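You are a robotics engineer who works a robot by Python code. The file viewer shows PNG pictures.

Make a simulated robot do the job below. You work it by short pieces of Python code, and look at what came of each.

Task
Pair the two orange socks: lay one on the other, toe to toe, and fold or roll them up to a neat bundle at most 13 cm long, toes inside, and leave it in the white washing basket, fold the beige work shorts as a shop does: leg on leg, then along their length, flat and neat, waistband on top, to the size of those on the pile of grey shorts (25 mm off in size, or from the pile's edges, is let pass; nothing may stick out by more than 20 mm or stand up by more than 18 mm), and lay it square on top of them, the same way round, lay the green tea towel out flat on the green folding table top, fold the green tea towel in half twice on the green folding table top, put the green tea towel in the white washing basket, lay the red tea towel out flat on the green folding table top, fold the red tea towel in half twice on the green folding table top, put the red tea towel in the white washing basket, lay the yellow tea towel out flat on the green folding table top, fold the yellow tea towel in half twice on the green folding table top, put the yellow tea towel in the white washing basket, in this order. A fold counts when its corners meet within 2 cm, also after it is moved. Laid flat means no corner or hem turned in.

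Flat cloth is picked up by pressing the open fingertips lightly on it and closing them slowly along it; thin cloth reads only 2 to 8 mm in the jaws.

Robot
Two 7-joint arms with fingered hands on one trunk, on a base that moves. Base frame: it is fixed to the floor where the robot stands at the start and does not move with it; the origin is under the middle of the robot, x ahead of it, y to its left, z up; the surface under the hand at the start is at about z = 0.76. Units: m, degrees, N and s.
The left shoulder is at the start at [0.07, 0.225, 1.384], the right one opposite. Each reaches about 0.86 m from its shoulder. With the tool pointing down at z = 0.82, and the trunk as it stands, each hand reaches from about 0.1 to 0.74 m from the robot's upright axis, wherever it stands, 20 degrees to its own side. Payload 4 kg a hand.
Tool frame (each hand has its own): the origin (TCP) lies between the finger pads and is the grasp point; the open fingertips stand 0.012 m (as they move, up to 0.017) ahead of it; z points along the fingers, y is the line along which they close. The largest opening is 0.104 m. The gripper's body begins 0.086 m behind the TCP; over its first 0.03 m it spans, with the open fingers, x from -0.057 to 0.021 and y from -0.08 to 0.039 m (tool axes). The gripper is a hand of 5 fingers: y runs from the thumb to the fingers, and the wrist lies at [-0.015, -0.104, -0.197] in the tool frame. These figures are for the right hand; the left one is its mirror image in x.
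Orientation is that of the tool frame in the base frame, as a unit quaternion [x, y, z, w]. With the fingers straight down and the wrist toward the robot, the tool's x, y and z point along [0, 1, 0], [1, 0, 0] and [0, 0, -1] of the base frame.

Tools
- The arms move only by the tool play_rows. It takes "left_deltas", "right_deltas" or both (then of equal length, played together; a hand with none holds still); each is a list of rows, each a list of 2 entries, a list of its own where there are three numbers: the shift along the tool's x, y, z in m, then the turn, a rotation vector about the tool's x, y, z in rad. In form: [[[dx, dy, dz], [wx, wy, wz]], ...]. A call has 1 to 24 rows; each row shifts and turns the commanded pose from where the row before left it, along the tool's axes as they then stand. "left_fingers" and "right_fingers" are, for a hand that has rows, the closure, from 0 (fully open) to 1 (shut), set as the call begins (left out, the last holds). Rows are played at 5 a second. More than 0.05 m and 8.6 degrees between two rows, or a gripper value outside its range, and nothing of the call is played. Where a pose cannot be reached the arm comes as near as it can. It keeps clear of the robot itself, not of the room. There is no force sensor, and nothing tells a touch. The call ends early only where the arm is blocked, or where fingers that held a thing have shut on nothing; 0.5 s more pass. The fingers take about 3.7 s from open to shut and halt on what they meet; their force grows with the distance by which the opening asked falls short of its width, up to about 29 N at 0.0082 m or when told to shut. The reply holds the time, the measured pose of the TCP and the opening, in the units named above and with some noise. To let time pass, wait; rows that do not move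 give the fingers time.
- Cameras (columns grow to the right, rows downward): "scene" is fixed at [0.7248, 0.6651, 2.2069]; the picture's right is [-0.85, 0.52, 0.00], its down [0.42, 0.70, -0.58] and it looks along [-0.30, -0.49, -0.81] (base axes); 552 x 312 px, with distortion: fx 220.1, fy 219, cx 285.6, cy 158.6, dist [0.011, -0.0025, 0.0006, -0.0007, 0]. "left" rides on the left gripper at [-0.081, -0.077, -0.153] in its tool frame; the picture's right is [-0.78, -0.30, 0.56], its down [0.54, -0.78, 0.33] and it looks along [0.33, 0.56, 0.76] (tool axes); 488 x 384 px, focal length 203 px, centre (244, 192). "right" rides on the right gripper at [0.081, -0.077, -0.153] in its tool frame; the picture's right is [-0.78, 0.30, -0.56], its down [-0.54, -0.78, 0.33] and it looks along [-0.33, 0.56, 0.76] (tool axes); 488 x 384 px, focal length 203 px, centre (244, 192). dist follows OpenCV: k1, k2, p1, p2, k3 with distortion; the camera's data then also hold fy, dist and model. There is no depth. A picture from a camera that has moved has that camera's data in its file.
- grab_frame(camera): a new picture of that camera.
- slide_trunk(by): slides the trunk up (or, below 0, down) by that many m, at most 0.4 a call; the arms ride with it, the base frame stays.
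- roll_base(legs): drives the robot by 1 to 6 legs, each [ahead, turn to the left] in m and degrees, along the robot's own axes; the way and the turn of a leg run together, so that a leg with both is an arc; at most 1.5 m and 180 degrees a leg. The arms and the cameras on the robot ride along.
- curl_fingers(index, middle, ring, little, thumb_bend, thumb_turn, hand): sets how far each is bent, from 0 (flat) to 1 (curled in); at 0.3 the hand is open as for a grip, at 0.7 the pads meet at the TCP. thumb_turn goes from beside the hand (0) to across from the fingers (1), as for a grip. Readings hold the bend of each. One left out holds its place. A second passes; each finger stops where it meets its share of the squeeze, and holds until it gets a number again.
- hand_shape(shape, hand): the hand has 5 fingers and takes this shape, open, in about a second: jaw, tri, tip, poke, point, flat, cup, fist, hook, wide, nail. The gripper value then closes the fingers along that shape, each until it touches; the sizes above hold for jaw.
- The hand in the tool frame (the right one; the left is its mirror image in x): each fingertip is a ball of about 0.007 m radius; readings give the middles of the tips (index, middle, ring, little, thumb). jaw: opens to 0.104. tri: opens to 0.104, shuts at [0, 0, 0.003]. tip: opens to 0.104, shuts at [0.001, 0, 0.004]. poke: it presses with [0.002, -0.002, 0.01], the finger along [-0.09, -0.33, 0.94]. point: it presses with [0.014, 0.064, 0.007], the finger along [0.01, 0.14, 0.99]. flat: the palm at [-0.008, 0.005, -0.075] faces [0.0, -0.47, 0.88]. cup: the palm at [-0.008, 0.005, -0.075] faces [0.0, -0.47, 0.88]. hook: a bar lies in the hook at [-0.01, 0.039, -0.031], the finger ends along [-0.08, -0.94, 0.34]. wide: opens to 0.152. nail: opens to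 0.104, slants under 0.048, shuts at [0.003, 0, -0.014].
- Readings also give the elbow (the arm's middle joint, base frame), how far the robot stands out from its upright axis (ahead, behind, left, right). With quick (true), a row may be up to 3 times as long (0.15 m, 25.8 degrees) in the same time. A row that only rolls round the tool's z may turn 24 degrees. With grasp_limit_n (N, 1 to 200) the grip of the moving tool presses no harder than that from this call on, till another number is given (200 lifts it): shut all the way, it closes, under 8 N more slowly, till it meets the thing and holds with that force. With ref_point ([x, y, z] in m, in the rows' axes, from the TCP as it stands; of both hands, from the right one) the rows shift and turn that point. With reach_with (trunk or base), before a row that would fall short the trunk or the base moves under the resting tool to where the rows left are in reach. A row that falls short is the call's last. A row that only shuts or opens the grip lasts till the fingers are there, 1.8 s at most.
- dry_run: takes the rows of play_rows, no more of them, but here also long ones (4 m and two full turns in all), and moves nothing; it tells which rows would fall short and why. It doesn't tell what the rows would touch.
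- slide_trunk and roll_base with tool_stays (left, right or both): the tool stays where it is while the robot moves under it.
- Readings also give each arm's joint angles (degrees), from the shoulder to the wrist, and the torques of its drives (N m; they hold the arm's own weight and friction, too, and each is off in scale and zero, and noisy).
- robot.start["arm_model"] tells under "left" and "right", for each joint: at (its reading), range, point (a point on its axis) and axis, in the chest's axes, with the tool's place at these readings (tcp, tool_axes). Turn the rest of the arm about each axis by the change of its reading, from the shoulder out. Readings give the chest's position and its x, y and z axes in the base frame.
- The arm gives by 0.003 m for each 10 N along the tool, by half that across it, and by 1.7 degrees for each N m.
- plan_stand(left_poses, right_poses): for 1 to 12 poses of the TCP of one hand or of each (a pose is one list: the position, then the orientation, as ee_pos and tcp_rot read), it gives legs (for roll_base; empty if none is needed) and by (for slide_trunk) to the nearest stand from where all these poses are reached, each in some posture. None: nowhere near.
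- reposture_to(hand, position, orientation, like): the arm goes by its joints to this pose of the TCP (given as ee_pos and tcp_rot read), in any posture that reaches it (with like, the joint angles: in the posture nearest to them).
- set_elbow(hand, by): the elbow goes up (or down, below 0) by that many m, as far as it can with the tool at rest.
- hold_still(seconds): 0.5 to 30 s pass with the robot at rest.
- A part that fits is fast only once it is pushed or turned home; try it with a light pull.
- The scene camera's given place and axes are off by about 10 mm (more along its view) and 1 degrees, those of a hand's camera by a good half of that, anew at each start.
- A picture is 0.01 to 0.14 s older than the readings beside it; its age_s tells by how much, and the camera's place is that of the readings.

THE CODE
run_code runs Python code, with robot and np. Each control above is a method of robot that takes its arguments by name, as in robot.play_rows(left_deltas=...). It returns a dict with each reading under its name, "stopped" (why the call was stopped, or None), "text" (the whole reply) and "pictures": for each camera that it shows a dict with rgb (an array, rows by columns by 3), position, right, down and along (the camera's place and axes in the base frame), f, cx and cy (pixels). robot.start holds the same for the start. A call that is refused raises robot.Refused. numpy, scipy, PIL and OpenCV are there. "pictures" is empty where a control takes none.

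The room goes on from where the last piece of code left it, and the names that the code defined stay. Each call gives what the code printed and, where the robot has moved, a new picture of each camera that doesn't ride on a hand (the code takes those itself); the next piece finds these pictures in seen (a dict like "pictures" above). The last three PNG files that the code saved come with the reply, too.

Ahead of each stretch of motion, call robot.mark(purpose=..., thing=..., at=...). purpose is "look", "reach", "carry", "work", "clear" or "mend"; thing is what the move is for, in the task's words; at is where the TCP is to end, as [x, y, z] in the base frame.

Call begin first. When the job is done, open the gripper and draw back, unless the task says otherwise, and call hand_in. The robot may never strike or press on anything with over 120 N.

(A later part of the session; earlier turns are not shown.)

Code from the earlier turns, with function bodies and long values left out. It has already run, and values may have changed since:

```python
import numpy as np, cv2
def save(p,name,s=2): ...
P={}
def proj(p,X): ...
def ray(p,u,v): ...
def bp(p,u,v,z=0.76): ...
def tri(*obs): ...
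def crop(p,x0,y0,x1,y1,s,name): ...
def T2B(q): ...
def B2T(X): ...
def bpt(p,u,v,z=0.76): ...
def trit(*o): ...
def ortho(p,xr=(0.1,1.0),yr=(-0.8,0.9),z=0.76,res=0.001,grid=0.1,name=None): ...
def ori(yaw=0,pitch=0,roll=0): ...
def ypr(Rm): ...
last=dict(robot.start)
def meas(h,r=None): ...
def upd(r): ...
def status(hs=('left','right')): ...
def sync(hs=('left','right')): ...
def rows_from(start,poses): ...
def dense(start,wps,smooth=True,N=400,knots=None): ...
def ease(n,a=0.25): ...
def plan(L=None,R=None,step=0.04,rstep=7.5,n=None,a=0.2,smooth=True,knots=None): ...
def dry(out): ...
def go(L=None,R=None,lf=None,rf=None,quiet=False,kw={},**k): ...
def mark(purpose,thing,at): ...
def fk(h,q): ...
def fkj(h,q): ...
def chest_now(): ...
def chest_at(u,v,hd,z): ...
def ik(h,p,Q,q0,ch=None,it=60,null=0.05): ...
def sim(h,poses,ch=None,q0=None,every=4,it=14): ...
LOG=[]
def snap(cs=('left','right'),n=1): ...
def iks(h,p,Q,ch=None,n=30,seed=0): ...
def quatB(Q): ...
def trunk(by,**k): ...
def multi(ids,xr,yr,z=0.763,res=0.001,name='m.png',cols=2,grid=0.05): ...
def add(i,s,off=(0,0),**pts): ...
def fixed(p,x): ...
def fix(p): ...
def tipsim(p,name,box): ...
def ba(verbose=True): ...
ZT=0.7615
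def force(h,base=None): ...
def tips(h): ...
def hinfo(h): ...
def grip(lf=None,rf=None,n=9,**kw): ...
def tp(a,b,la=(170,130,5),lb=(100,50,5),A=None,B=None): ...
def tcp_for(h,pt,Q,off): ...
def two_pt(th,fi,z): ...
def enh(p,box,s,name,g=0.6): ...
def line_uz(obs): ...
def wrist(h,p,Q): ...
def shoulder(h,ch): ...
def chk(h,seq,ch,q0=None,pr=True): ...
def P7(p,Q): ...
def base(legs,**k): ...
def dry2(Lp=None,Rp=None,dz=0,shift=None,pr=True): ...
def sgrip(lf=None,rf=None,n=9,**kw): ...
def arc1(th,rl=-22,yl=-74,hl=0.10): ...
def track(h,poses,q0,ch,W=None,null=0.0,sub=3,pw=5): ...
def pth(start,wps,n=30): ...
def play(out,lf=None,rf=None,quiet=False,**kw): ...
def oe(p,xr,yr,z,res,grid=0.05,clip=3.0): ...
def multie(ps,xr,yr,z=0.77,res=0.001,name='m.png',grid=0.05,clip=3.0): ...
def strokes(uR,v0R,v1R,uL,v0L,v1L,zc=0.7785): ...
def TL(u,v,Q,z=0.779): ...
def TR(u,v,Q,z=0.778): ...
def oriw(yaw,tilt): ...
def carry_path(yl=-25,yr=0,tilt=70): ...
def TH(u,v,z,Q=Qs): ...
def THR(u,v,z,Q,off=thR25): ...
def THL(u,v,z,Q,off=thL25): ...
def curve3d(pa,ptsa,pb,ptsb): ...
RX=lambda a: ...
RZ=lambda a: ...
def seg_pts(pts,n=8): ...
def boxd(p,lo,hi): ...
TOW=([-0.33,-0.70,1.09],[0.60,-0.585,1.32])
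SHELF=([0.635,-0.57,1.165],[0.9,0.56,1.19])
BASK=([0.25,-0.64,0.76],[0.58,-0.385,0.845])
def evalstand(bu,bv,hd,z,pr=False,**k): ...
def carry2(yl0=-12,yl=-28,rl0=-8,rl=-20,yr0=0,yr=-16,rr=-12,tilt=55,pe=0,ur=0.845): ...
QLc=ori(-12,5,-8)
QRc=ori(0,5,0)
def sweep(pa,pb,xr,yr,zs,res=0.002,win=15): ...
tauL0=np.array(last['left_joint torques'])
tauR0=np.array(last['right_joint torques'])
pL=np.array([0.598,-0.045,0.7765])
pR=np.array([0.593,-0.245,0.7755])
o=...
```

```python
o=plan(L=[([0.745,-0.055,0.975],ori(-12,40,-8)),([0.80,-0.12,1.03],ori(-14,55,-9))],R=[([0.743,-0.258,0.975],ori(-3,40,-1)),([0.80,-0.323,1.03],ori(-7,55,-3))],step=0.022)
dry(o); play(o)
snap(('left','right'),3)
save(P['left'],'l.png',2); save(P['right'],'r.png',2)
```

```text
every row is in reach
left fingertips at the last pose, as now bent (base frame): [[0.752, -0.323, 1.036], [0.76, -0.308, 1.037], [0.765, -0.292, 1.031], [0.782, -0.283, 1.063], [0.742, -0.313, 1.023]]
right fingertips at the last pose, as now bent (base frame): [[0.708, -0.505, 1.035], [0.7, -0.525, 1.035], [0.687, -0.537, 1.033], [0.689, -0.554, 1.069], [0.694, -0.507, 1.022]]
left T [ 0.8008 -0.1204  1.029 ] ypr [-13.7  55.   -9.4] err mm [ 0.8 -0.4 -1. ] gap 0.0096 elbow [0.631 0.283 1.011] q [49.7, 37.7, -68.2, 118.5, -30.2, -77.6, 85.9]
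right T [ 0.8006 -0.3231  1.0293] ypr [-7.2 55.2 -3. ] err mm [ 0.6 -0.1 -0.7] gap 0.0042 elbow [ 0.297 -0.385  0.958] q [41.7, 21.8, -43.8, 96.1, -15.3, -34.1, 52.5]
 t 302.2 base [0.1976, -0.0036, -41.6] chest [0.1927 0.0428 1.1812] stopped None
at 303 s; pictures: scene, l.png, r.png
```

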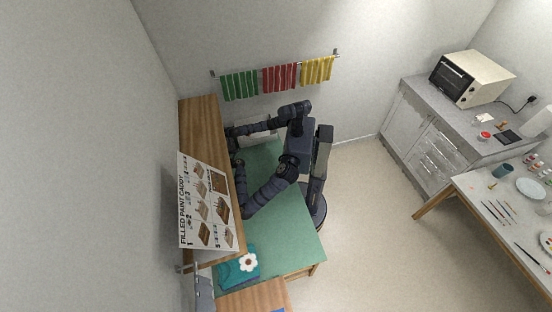

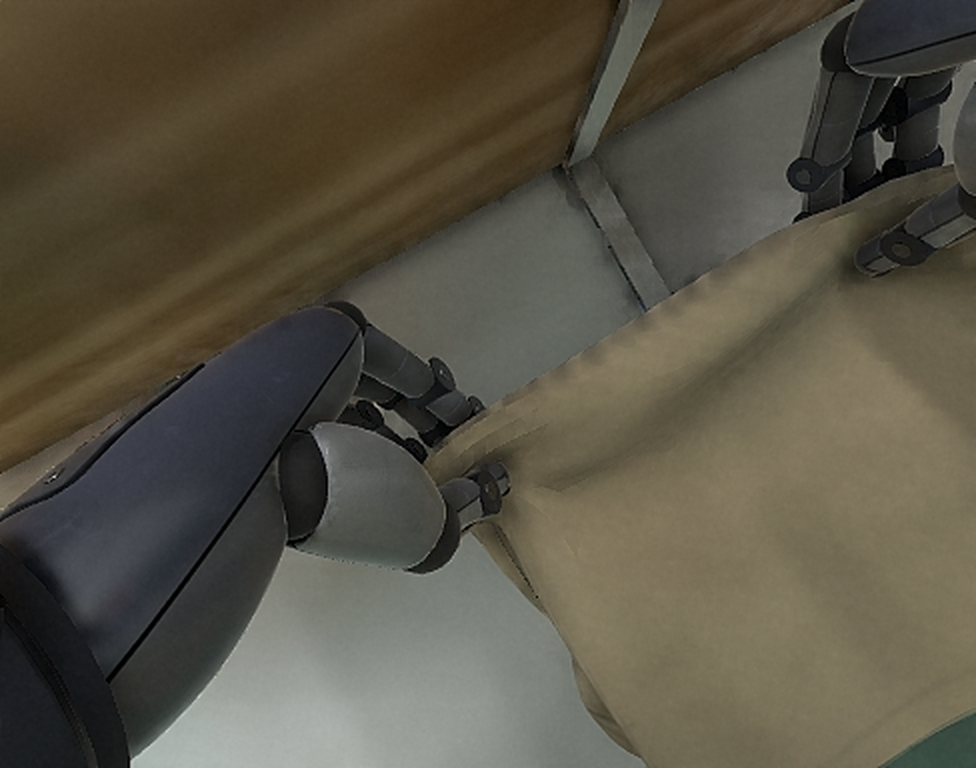

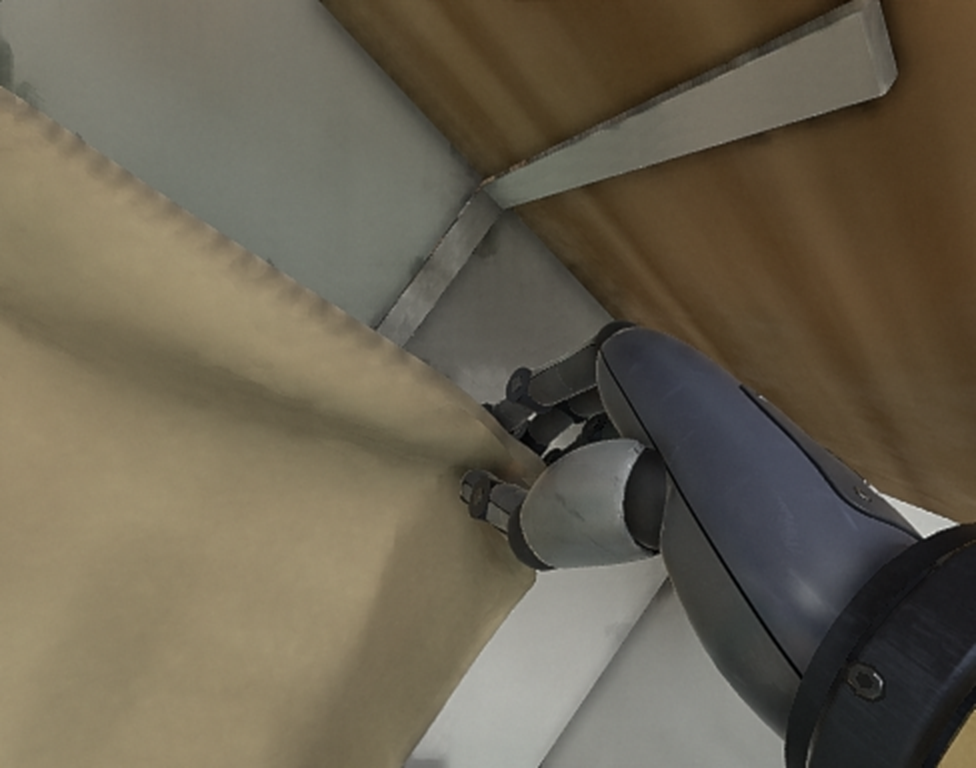

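```python
l,r=P['left'],P['right']
print('bracket corner L edge',trit((l,284,83),(r,242,93)),'R edge',trit((l,295,78),(r,252,104)))
for z in (1.16,1.15): print(z,bpt(r,435,0,z),bpt(r,446,46,z))
def onu(p,x,y,u):
    o=B2T(np.array(p['position'])); d=bpt(p,x,y,0.0)-o if bpt(p,x,y,0.0)[0]>o[0] else o-bpt(p,x,y,0.0)
    return o+d*(u-o[0])/d[0]
for u in (0.80,0.82,0.84): print(u,'hem',onu(l,441,383,u).round(3),onu(l,487,356,u).round(3),'left edge',onu(l,320,380,u).round(3),onu(l,288,335,u).round(3),'right edge',onu(r,203,382,u).round(3),onu(r,267,288,u).round(3))
# top of the hands
for h,s in (('left',-1),('right',1)):
    p,Q=meas(h); print(h,[ (p+Q@np.array([s*x,y,z])).round(3).tolist() for x in (0.021,-0.057) for y,z in ((0.039,-0.116),(0.055,-0.085))], B2T(P[h]['position']).round(3))
```

```text
bracket corner L edge (array([ 0.9203, -0.2714,  1.1702]), [0.0001, 0.0001]) R edge (array([ 0.9258, -0.2925,  1.1718]), [0.0008, 0.0008])
1.16 [ 0.706  -0.2615  1.16  ] [ 0.7061 -0.2815  1.16  ]
1.15 [ 0.7007 -0.2568  1.15  ] [ 0.7007 -0.2749  1.15  ]
0.8 hem [ 0.8   -0.208  0.832] [ 0.8   -0.255  0.831] left edge [ 0.8   -0.118  0.887] [ 0.8   -0.113  0.935] right edge [ 0.8   -0.388  0.879] [ 0.8   -0.386  0.996]
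0.82 hem [ 0.82  -0.217  0.806] [ 0.82  -0.269  0.805] left edge [ 0.82  -0.116  0.868] [ 0.82 -0.11  0.92] right edge [ 0.82  -0.412  0.856] [ 0.82  -0.409  0.988]
0.84 hem [ 0.84  -0.225  0.78 ] [ 0.84  -0.283  0.779] left edge [ 0.84  -0.114  0.848] [ 0.84  -0.108  0.906] right edge [ 0.84  -0.435  0.833] [ 0.84  -0.432  0.98 ]
left [[0.728, -0.105, 1.129], [0.76, -0.118, 1.124], [0.757, -0.032, 1.121], [0.789, -0.045, 1.117]] [ 0.626 -0.135  1.06 ]
right [[0.733, -0.287, 1.127], [0.767, -0.293, 1.122], [0.719, -0.364, 1.129], [0.754, -0.37, 1.125]] [ 0.65  -0.212  1.055]
at 303 s; pictures: none, as the robot has not moved
```

```python
snap(('left','right'),8)
enh(P['left'],(260,230,488,384),4,'a.png'); enh(P['right'],(0,200,280,384),3,'b.png')
```

```text
at 304 s; pictures: a.png, b.png
```

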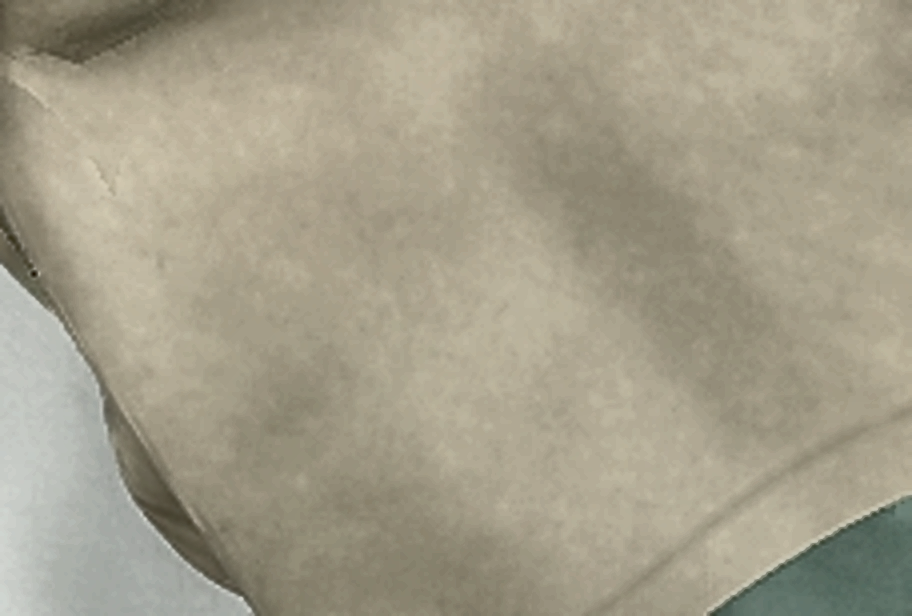

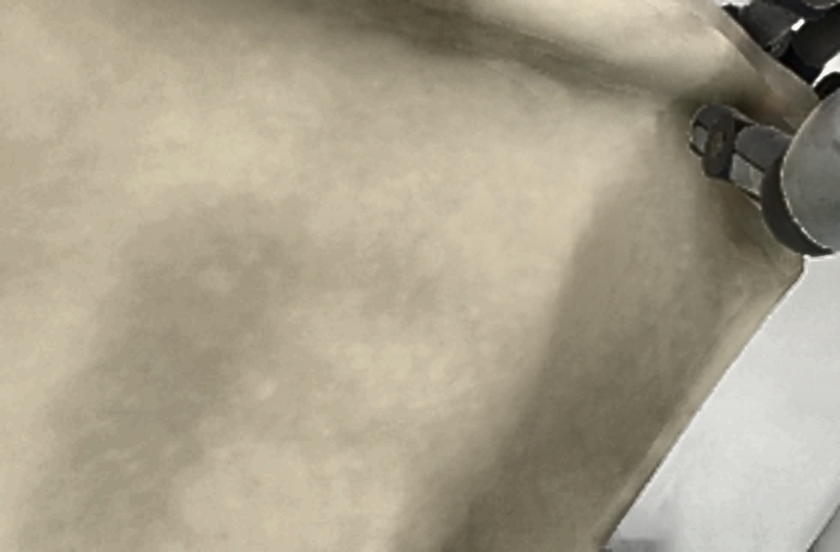

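```python
o=plan(L=[([0.825,-0.25,1.036],ori(-20,55,-14)),([0.835,-0.383,1.034],ori(-26,55,-18))],R=[([0.825,-0.451,1.036],ori(-14,55,-8)),([0.835,-0.583,1.034],ori(-19,55,-12))],step=0.022,a=0.35)
dry(o); play(o)
snap(('left','right'),3)
save(P['left'],'l.png',2); save(P['right'],'r.png',2)
```

```text
every row is in reach
left fingertips at the last pose, as now bent (base frame): [[0.718, -0.588, 1.042], [0.729, -0.577, 1.039], [0.739, -0.563, 1.033], [0.761, -0.558, 1.063], [0.71, -0.576, 1.029]]
right fingertips at the last pose, as now bent (base frame): [[0.68, -0.771, 1.039], [0.665, -0.787, 1.042], [0.648, -0.794, 1.04], [0.647, -0.807, 1.077], [0.665, -0.768, 1.027]]
left T [ 0.8354 -0.384   1.0333] ypr [-26.4  55.  -17.5] err mm [ 0.4 -1.  -0.7] gap 0.0094 elbow [0.626 0.081 1.041] q [63.9, 4.4, -70.4, 66.5, -31.0, -43.0, 97.3]
right T [ 0.8359 -0.583   1.0328] ypr [-19.1  55.  -11.6] err mm [ 0.9  0.  -1.2] gap 0.0042 elbow [ 0.338 -0.408  1.016] q [55.0, 21.6, -34.0, 58.0, -22.5, -17.9, 54.2]
 t 308.1 base [0.1976, -0.0036, -41.6] chest [0.1928 0.0425 1.1806] stopped None
at 308 s; pictures: scene, l.png, r.png
```

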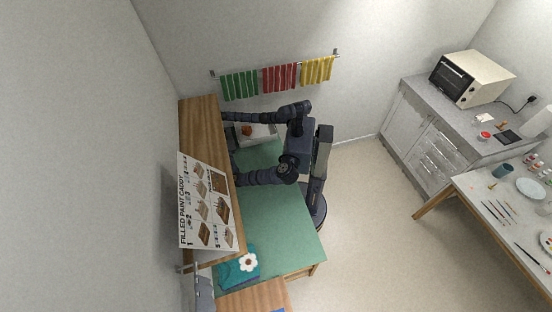

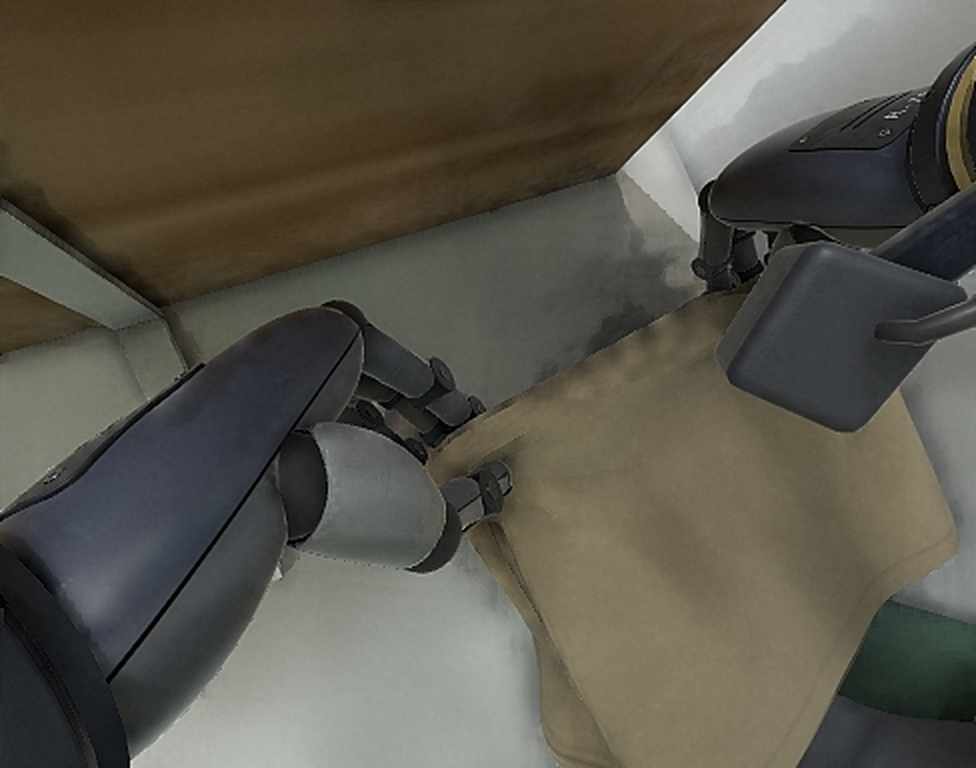

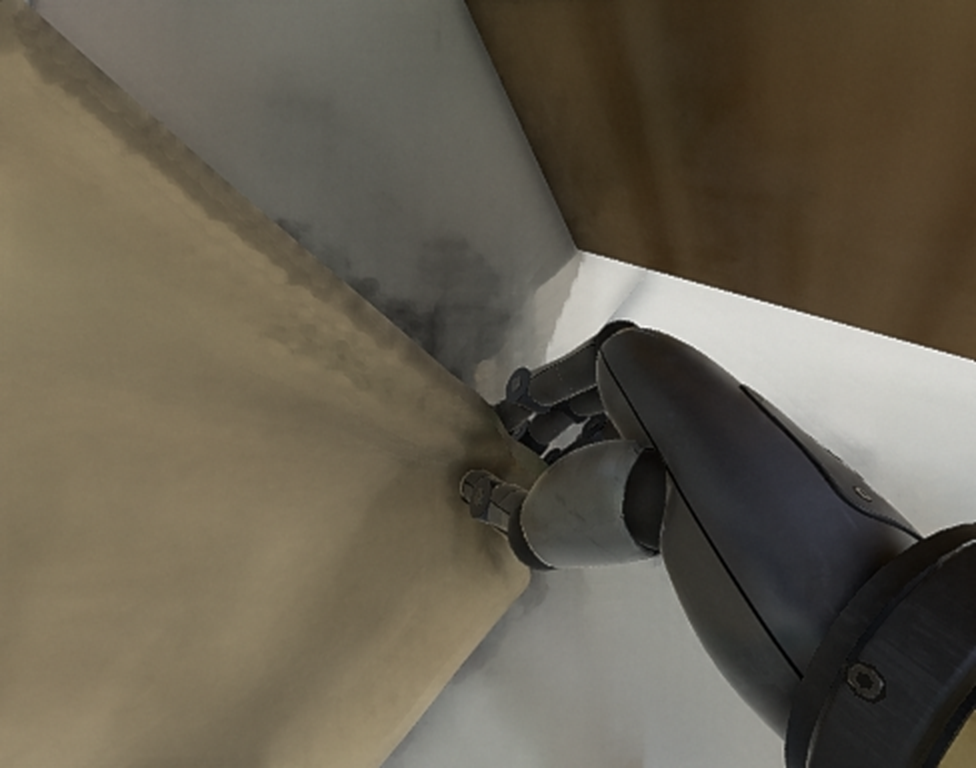

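```python
l,r=P['left'],P['right']
for u in (0.80,0.82,0.84,0.86,0.88): print(u,'hem R',onu(l,477,275,u).round(3),'hem',onu(l,440,303,u).round(3),onu(l,400,383,u).round(3),'legs L edge',onu(l,308,383,u).round(3),'waist L',onu(l,270,350,u).round(3),'| R edge',onu(r,190,383,u).round(3),onu(r,265,290,u).round(3))
print('wall foot',bpt(l,445,300,ZT),bpt(l,487,310,ZT),'pile',bpt(l,420,348,0.78),bpt(l,487,361,0.78))
enh(l,(230,190,488,384),4,'a.png')
```

```text
0.8 hem R [ 0.8   -0.592  0.88 ] hem [ 0.8   -0.523  0.892] [ 0.8   -0.443  0.872] legs L edge [ 0.8   -0.373  0.929] waist L [ 0.8   -0.359  0.965] | R edge [ 0.8   -0.608  0.912] [ 0.8   -0.608  1.01 ]
0.82 hem R [ 0.82  -0.63   0.852] hem [ 0.82  -0.551  0.865] [ 0.82  -0.459  0.843] legs L edge [ 0.82  -0.379  0.908] waist L [ 0.82  -0.362  0.949] | R edge [ 0.82  -0.659  0.873] [ 0.82  -0.659  0.999]
0.84 hem R [ 0.84  -0.669  0.823] hem [ 0.84  -0.579  0.839] [ 0.84  -0.475  0.813] legs L edge [ 0.84  -0.384  0.887] waist L [ 0.84  -0.366  0.933] | R edge [ 0.84  -0.711  0.833] [ 0.84  -0.711  0.988]
0.86 hem R [ 0.86  -0.707  0.795] hem [ 0.86  -0.606  0.812] [ 0.86  -0.49   0.784] legs L edge [ 0.86  -0.389  0.866] waist L [ 0.86  -0.369  0.918] | R edge [ 0.86  -0.763  0.794] [ 0.86  -0.763  0.976]
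0.88 hem R [ 0.88  -0.745  0.767] hem [ 0.88  -0.634  0.786] [ 0.88  -0.506  0.754] legs L edge [ 0.88  -0.394  0.845] waist L [ 0.88  -0.372  0.902] | R edge [ 0.88  -0.814  0.754] [ 0.88  -0.814  0.965]
wall foot [ 0.8958 -0.67    0.7615] [ 0.8489 -0.6742  0.7615] pile [ 0.8687 -0.5495  0.78  ] [ 0.8149 -0.5747  0.78  ]
at 308 s; pictures: a.png
```

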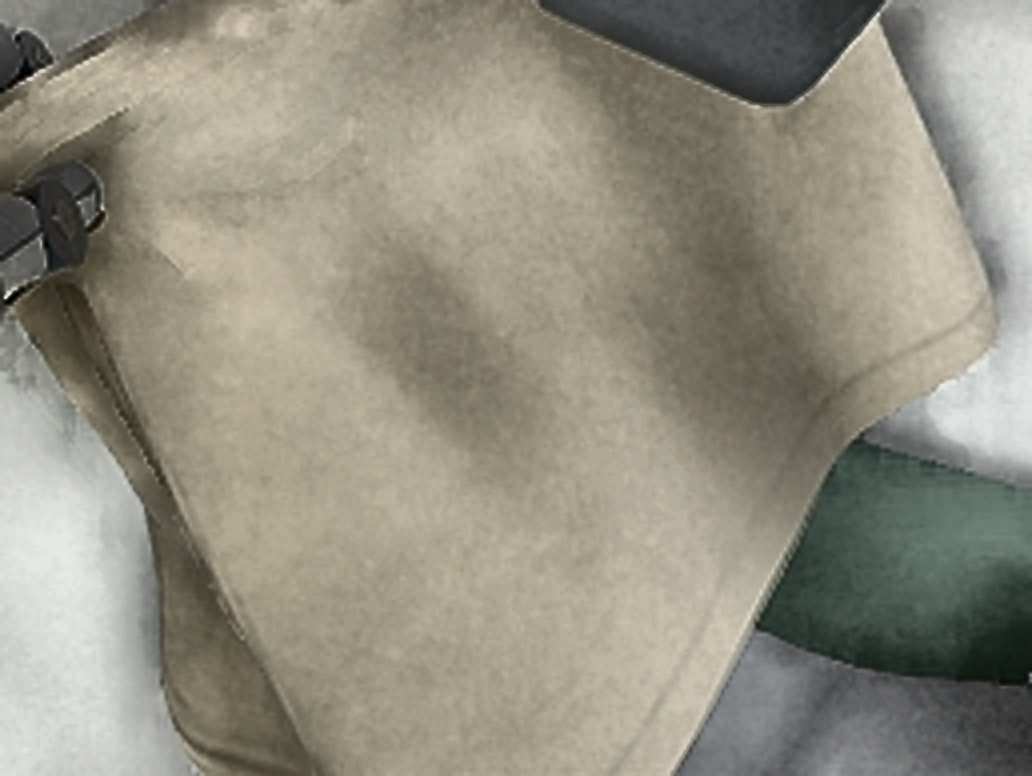

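```python
vl,vr=-0.383,-0.583
Wp=[(0.84,0.997,52),(0.824,0.963,44),(0.765,0.915,28),(0.70,0.858,8),(0.668,0.826,-4)]
o=plan(L=[([u,vl,z],ori(-26,p,-18)) for u,z,p in Wp],R=[([u,vr,z],ori(-19,p,-12)) for u,z,p in Wp],step=0.016,rstep=5)
print(len(o['left'])); dry(o)
for h in o:
    t=track(h,o[h],last[h+'_joint angles'],chest_now()); A=np.array([seg_pts(x[1]) for x in t]); print(h,t[-1][0].round(0),'tow %.3f shelf %.3f bask %.3f wall %.3f'%(boxd(A,*TOW).min(),boxd(A,*SHELF).min(),boxd(A,*BASK).min(),A[...,1].min()+0.675))
```

```text
25
every row is in reach
left fingertips at the last pose, as now bent (base frame): [[0.558, -0.548, 0.822], [0.567, -0.536, 0.819], [0.573, -0.519, 0.817], [0.61, -0.526, 0.821], [0.546, -0.534, 0.827]]
right fingertips at the last pose, as now bent (base frame): [[0.516, -0.729, 0.819], [0.505, -0.747, 0.823], [0.492, -0.756, 0.831], [0.514, -0.785, 0.844], [0.498, -0.725, 0.824]]
left [ 59.  -7. -69.  59.  28. -63.  72.] tow 0.319 shelf 0.113 bask 0.207 wall 0.400
right [ 63.  38. -66.  60.  49. -55.  14.] tow 0.083 shelf 0.106 bask 0.167 wall 0.146
at 310 s; pictures: scene
```

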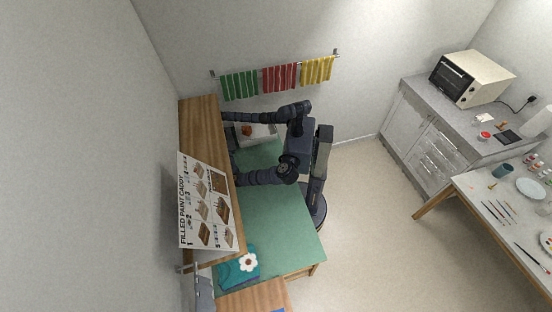

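```python
o_a=plan(L=[([u,vl,z],ori(-26,p,-18)) for u,z,p in Wp[:3]],R=[([u,vr,z],ori(-19,p,-12)) for u,z,p in Wp[:3]],step=0.016,rstep=5)
play(o_a)
snap(('left','right'),3)
save(P['left'],'l.png',2); save(P['right'],'r.png',2)
```

```text
left T [ 0.7657 -0.3825  0.9141] ypr [-25.8  28.2 -18.1] err mm [ 0.7  0.5 -0.9] gap 0.0072 elbow [0.61  0.073 1.021] q [60.0, 1.7, -71.9, 68.6, -2.1, -52.2, 83.8]
right T [ 0.7654 -0.5837  0.9149] ypr [-18.8  28.2 -12.2] err mm [ 0.4 -0.7 -0.1] gap 0.004 elbow [ 0.291 -0.458  1.047] q [59.3, 35.4, -58.7, 65.1, 18.6, -34.3, 37.7]
 t 313.2 base [0.1976, -0.0036, -41.6] chest [0.1926 0.0427 1.1806] stopped None
at 313 s; pictures: scene, l.png, r.png
```

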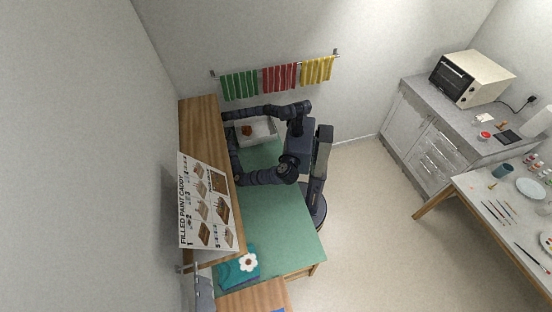

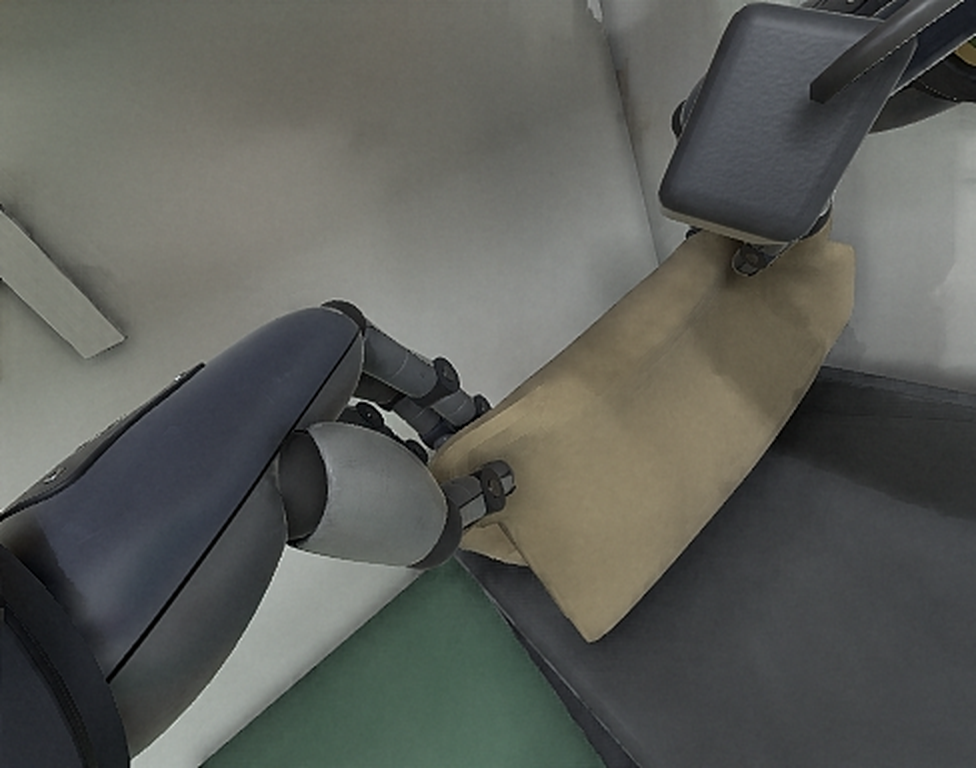

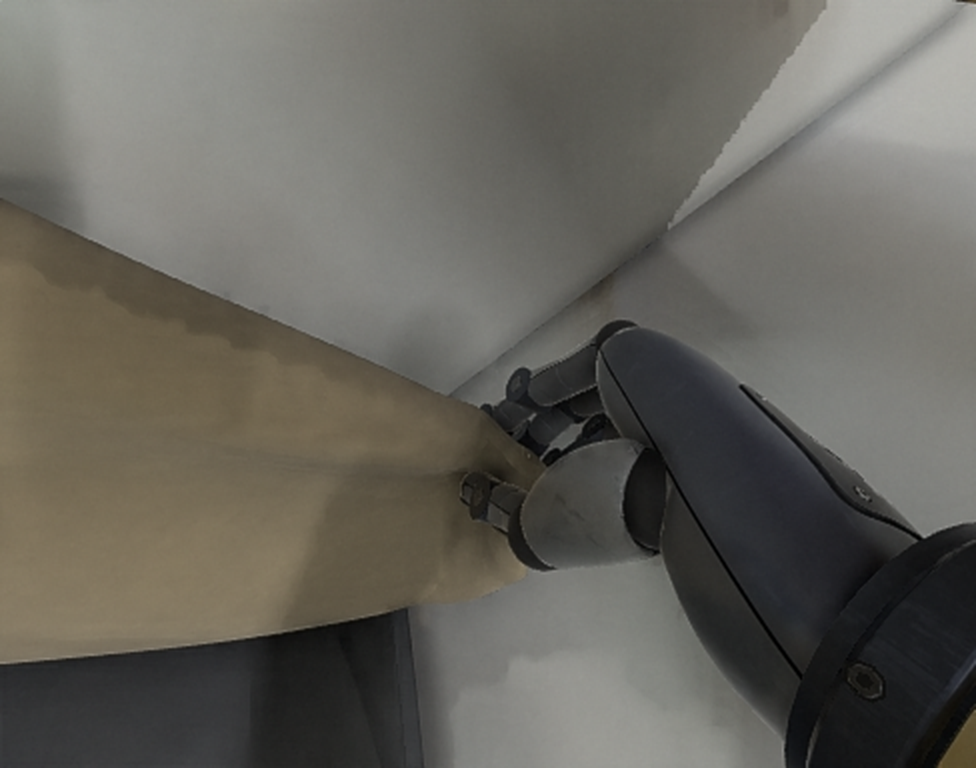

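```python
l=P['left']; print(bpt(l,297,320,0.795),bpt(l,232,275,0.79),bpt(l,260,283,0.795))
o_b=plan(L=[([u,vl,z],ori(-26,p,-18)) for u,z,p in Wp[3:]],R=[([u,vr,z],ori(-19,p,-12)) for u,z,p in Wp[3:]],step=0.016,rstep=5)
play(o_b)
snap(('left','right'),3)
save(P['left'],'l.png',2); save(P['right'],'r.png',2)
multie([P['left'],P['right']],(0.54,0.92),(-0.70,-0.30),z=0.795,res=0.0006,name='m.png')
```

```text
[ 0.7459 -0.383   0.795 ] [ 0.8611 -0.3601  0.79  ] [ 0.8119 -0.3813  0.795 ]
left T [ 0.6689 -0.3826  0.8259] ypr [-26.1  -4.  -18.1] err mm [ 0.9  0.4 -0.1] gap 0.004 elbow [0.604 0.033 1.054] q [66.8, -4.7, -84.4, 58.9, 38.9, -57.5, 80.5]
right T [ 0.669  -0.5828  0.8265] ypr [-18.8  -4.  -11.9] err mm [1.  0.2 0.5] gap 0.004 elbow [ 0.289 -0.467  1.065] q [63.0, 37.4, -66.3, 59.6, 49.6, -54.7, 13.1]
 t 316.2 base [0.1976, -0.0036, -41.6] chest [0.1926 0.043  1.1815] stopped None
at 316 s; pictures: scene, l.png, r.png, m.png
```

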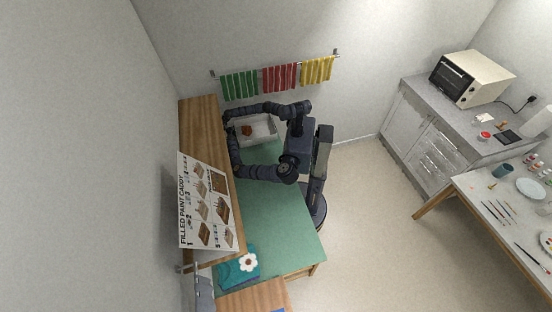

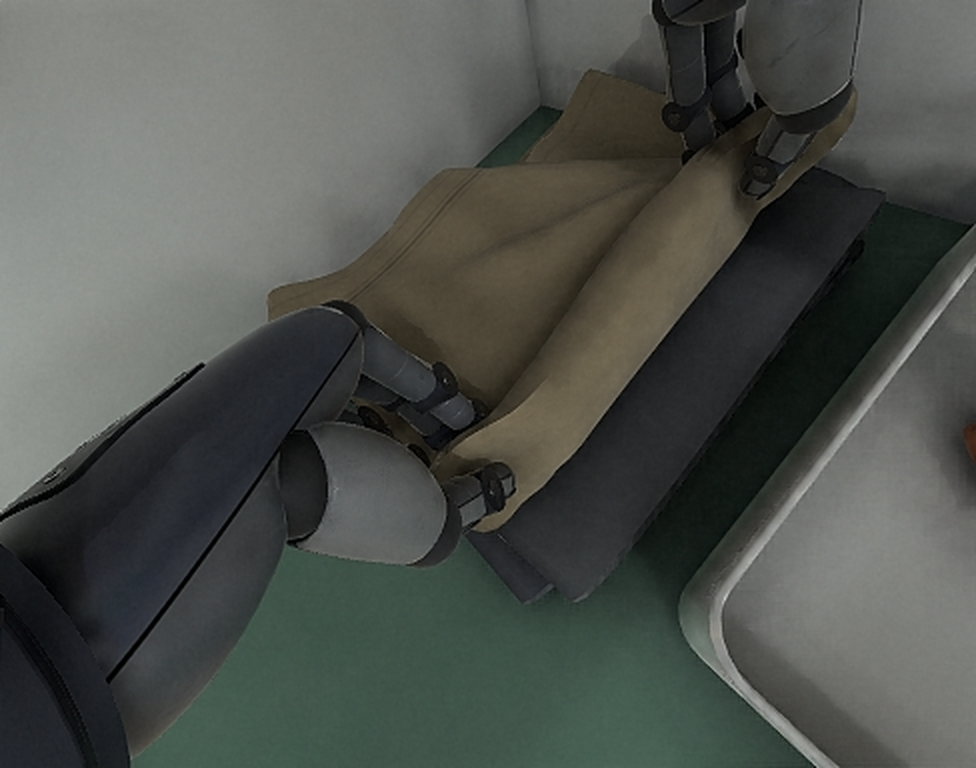

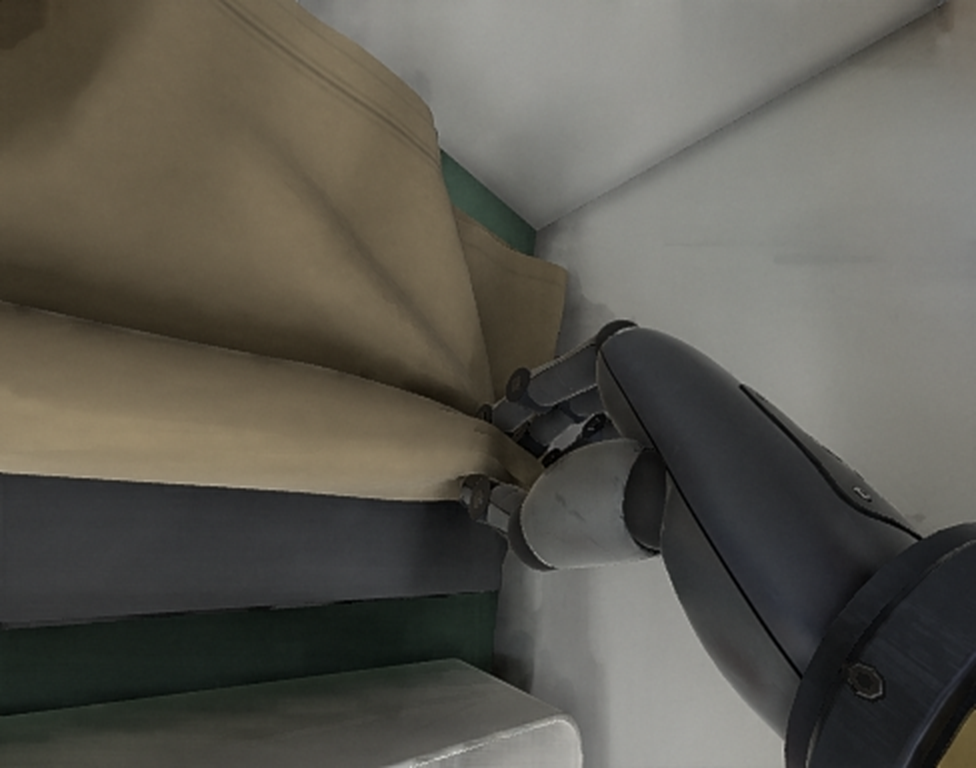

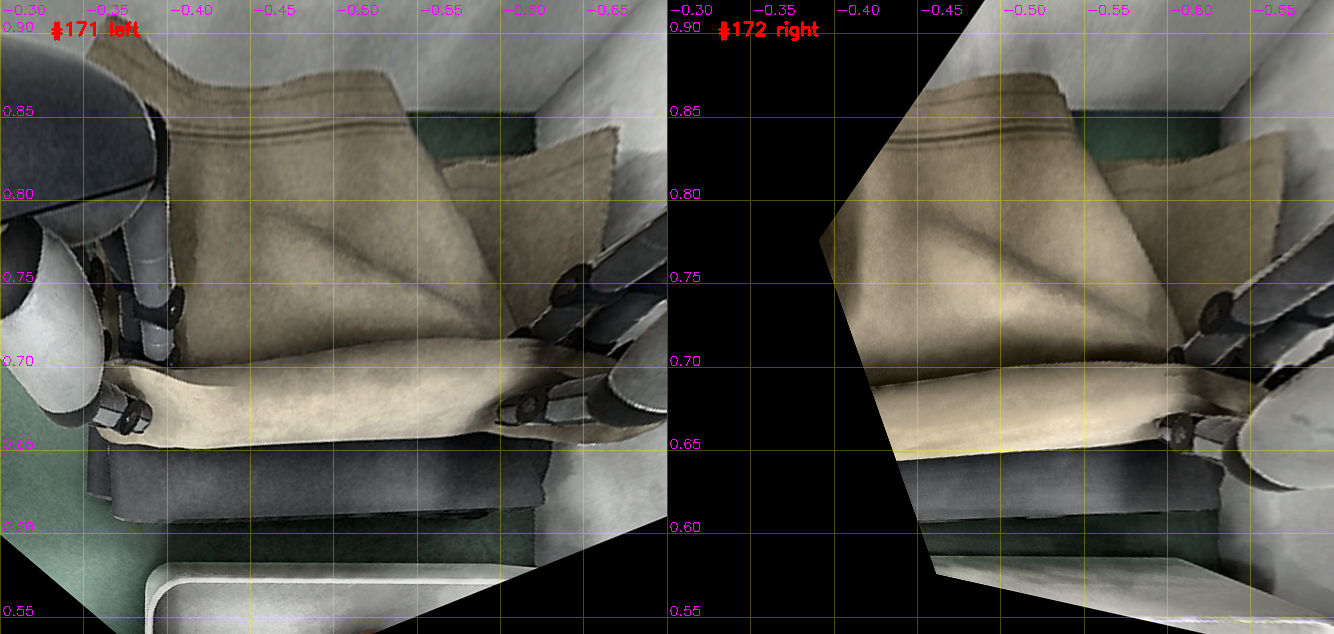

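```python
o=plan(L=[([0.647,vl,0.806],ori(-24,-8,-14))],R=[([0.647,vr,0.805],ori(-17,-8,-10))],n=6)
dry(o); play(o)
mark('clear','beige work shorts',[0.655,-0.56,0.885])
sgrip(0.55,0.55,n=5)
try: go(L=[([0.646,vl,0.835],ori(-24,-5,-14)),([0.655,-0.365,0.89],ori(-26,5,-14))],R=[([0.646,vr,0.835],ori(-17,-5,-10)),([0.655,-0.56,0.885],ori(-17,5,-10))],step=0.014)
except RuntimeError as e: print(e)
snap(('left','right'),3)
save(P['left'],'l.png',2); save(P['right'],'r.png',2)
multie([P['left'],P['right']],(0.54,0.92),(-0.70,-0.30),z=0.795,res=0.0006,name='m.png')
```

```text
every row is in reach
left fingertips at the last pose, as now bent (base frame): [[0.536, -0.543, 0.8], [0.545, -0.528, 0.799], [0.551, -0.51, 0.799], [0.589, -0.519, 0.802], [0.524, -0.529, 0.806]]
right fingertips at the last pose, as now bent (base frame): [[0.495, -0.723, 0.798], [0.484, -0.741, 0.802], [0.472, -0.751, 0.808], [0.496, -0.78, 0.819], [0.477, -0.719, 0.804]]
left T [ 0.6518 -0.3818  0.8133] ypr [-24.   -7.1 -14.3] err mm [4.8 1.2 7.3] gap 0.0028 elbow [0.589 0.014 1.054] q [66.4, -9.0, -84.7, 54.2, 40.3, -61.8, 79.8]
right T [ 0.6507 -0.5813  0.8127] ypr [-16.9  -7.2  -9.9] err mm [3.7 1.7 7.7] gap 0.0042 elbow [ 0.283 -0.469  1.061] q [61.7, 38.3, -65.4, 58.6, 54.5, -55.3, 7.8]
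 t 318.1 base [0.1977, -0.0036, -41.6] chest [0.1914 0.0452 1.1817] stopped None
left T [ 0.6554 -0.3641  0.8899] ypr [-26.    5.2 -13.9] err mm [ 0.4  0.9 -0.1] gap 0.0476 elbow [0.627 0.05  1.079] q [72.0, -0.2, -86.7, 76.6, 31.0, -69.8, 89.4]
right T [ 0.6552 -0.5602  0.8849] ypr [-17.1   4.7 -10.1] err mm [ 0.2 -0.2 -0.1] gap 0.0456 elbow [ 0.236 -0.492  1.076] q [61.5, 47.7, -64.1, 80.1, 46.2, -54.6, 22.9]
 t 322.6 base [0.1976, -0.0036, -41.6] chest [0.1923 0.0427 1.1801] stopped None
at 323 s; pictures: scene, l.png, r.png, m.png
```

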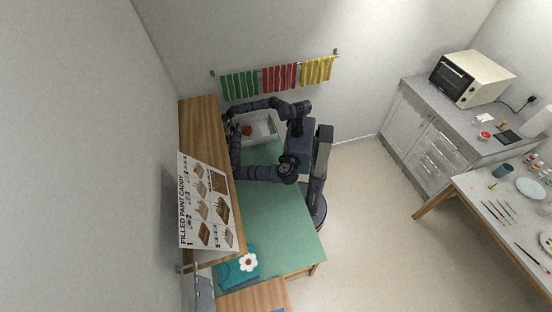

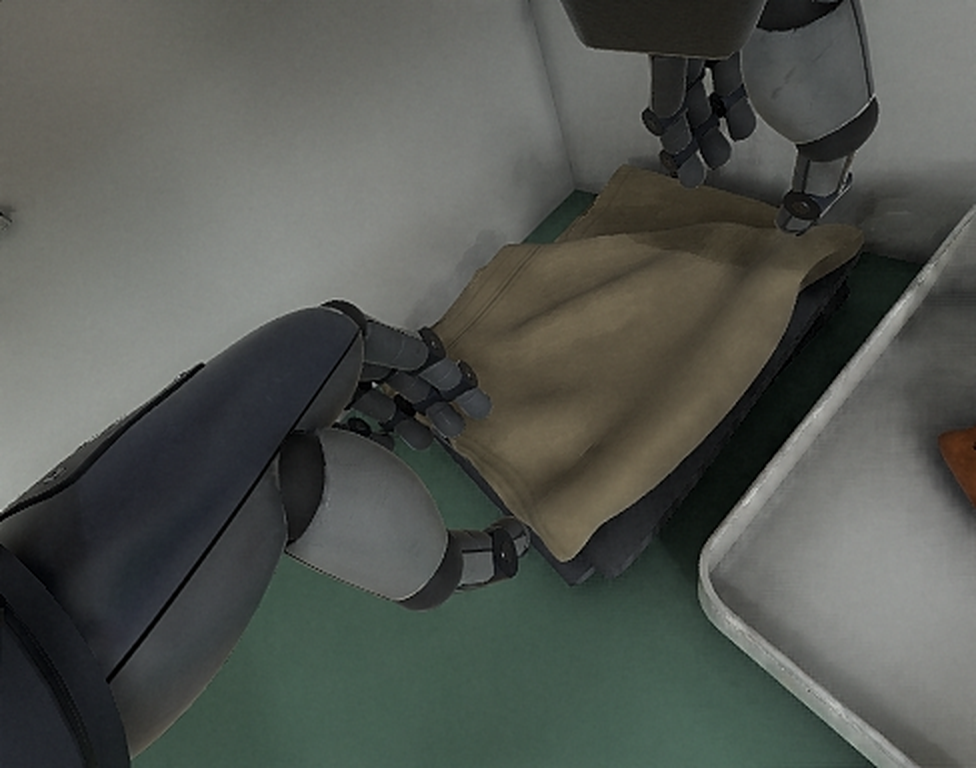

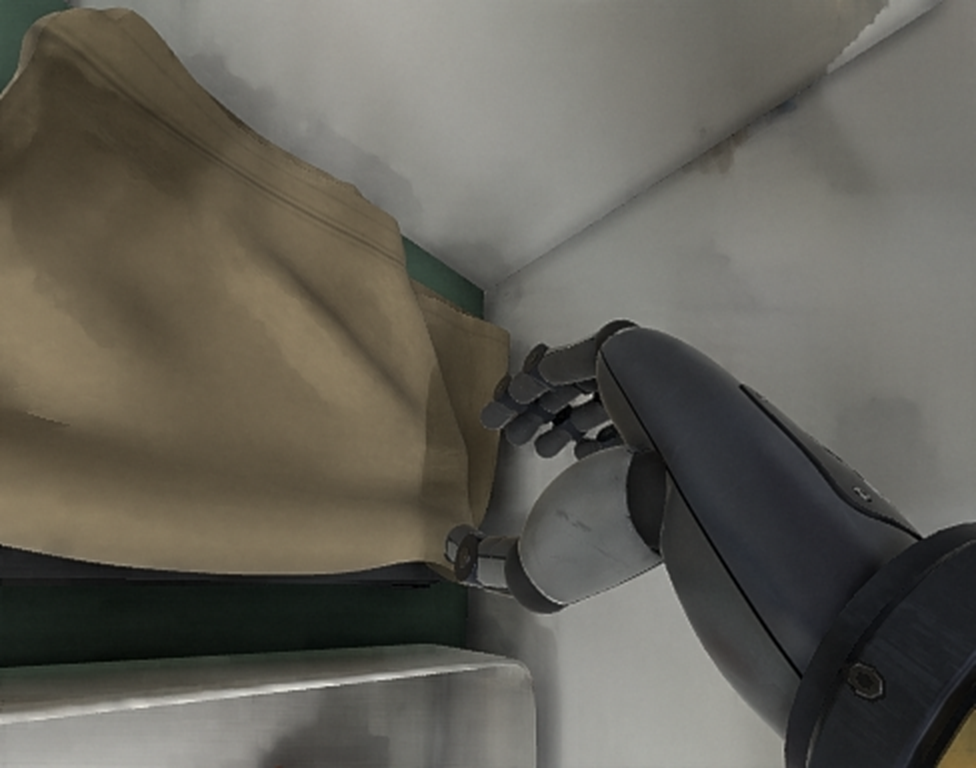

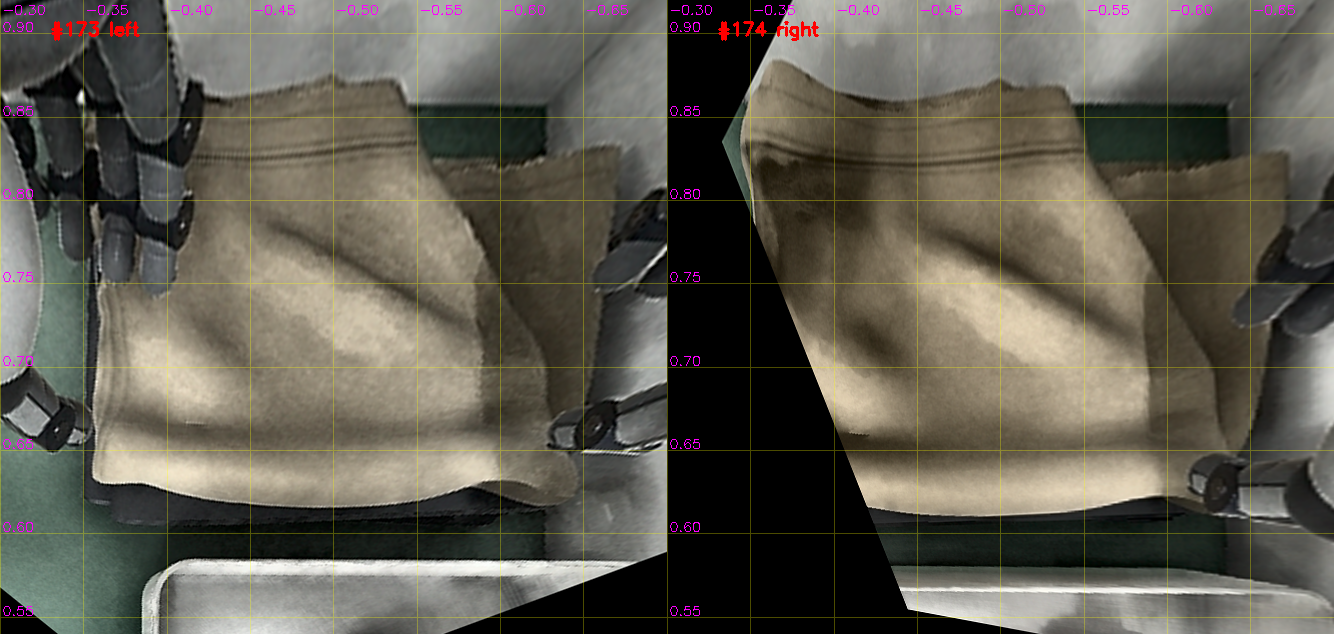

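```python
l,r=P['left'],P['right']
print(B2T(l['position']),B2T(r['position']))
print('waist R corner',trit((l,253.5,122),(r,199,110)))
print('waist seam R',trit((l,269,122),(r,202,131)))
print('hem corner',trit((l,312,83),(r,254,165)))
print('pile corner (prev views)')
for i in (171,173): 
    p=LOG[i]; print(i,B2T(p['position']))
print(trit((LOG[171],289,300.5),(LOG[173],306,288.5)),trit((LOG[171],263.5,302),(LOG[173],287,292.5)),trit((LOG[171],442,96),(LOG[173],431,125)))
enh(l,(190,70,450,310),4,'a.png'); enh(r,(0,0,290,310),3,'b.png')
```

```text
[ 0.5606 -0.3662  1.0403] [ 0.6081 -0.4312  1.0146]
waist R corner (array([ 0.867 , -0.537 ,  0.7978]), [0.0006, 0.0006])
waist seam R (array([ 0.8275, -0.5455,  0.8027]), [0.0017, 0.0017])
hem corner (array([ 0.8322, -0.6718,  0.7934]), [0.0005, 0.0005])
pile corner (prev views)
171 [ 0.6012 -0.3851  0.9901]
173 [ 0.5606 -0.3662  1.0403]
(array([ 0.6097, -0.369 ,  0.7896]), [0.0001, 0.0001]) (array([ 0.6262, -0.3501,  0.7737]), [0.0003, 0.0003]) (array([ 0.6199, -0.6475,  0.7773]), [0.0006, 0.0006])
at 323 s; pictures: a.png, b.png
```

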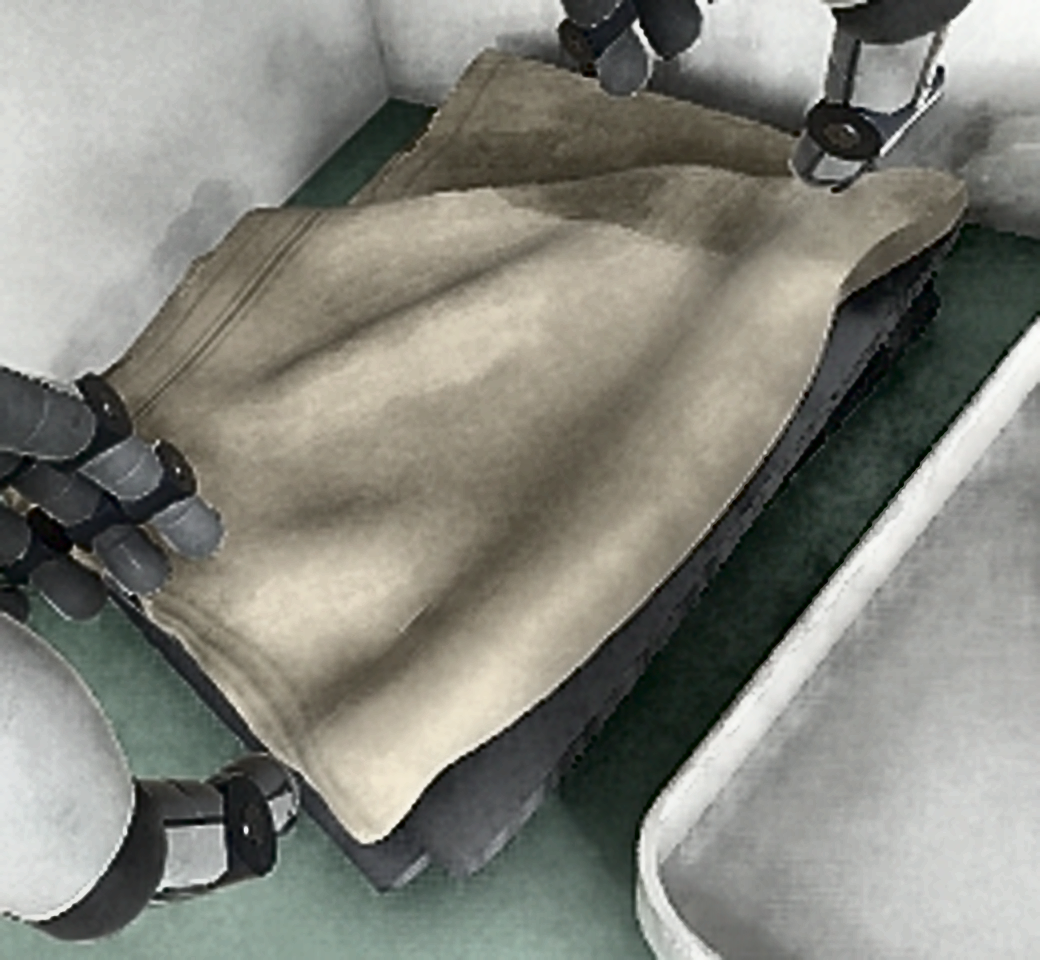

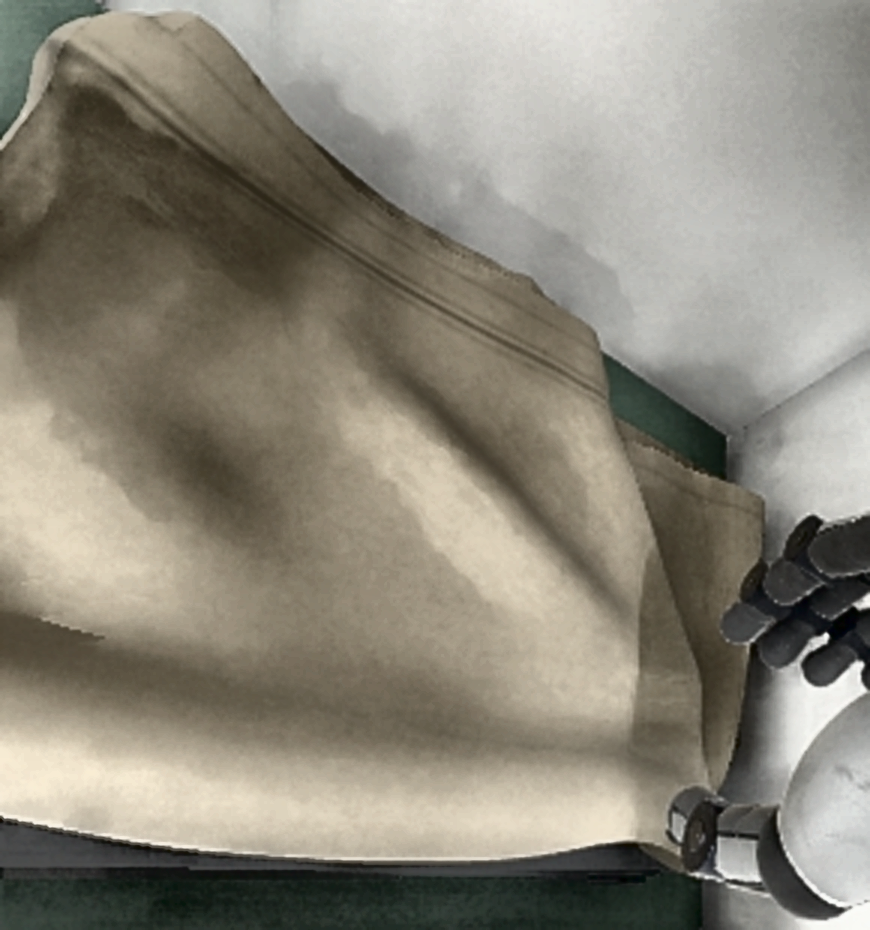

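```python
Qv=ori(-50,42,0); pv=np.array([0.76,-0.25,0.845])
print('cam',pv+Qv@np.array([-0.081,-0.077,-0.153]))
mark('look','beige work shorts',pv)
o=plan(L=[([0.70,-0.30,0.89],ori(-38,25,-7)),(pv,Qv)],step=0.025,rstep=6)
if dry2(o['left'],None):
    play(o)
    snap(('left',),5); save(P['left'],'l.png',2)
```

```text
cam [ 0.5954 -0.1798  0.9072]
   every row is in reach
left T [ 0.7603 -0.2484  0.8444] ypr [-50.   42.1  -0.1] err mm [ 0.3  1.6 -0.6] gap 0.0476 elbow [0.653 0.211 1.035] q [61.6, 27.2, -98.3, 90.3, -30.8, -45.7, 107.2]
 t 325.1 base [0.1976, -0.0036, -41.6] chest [0.1923 0.0431 1.1812] stopped None
at 325 s; pictures: scene, l.png
```

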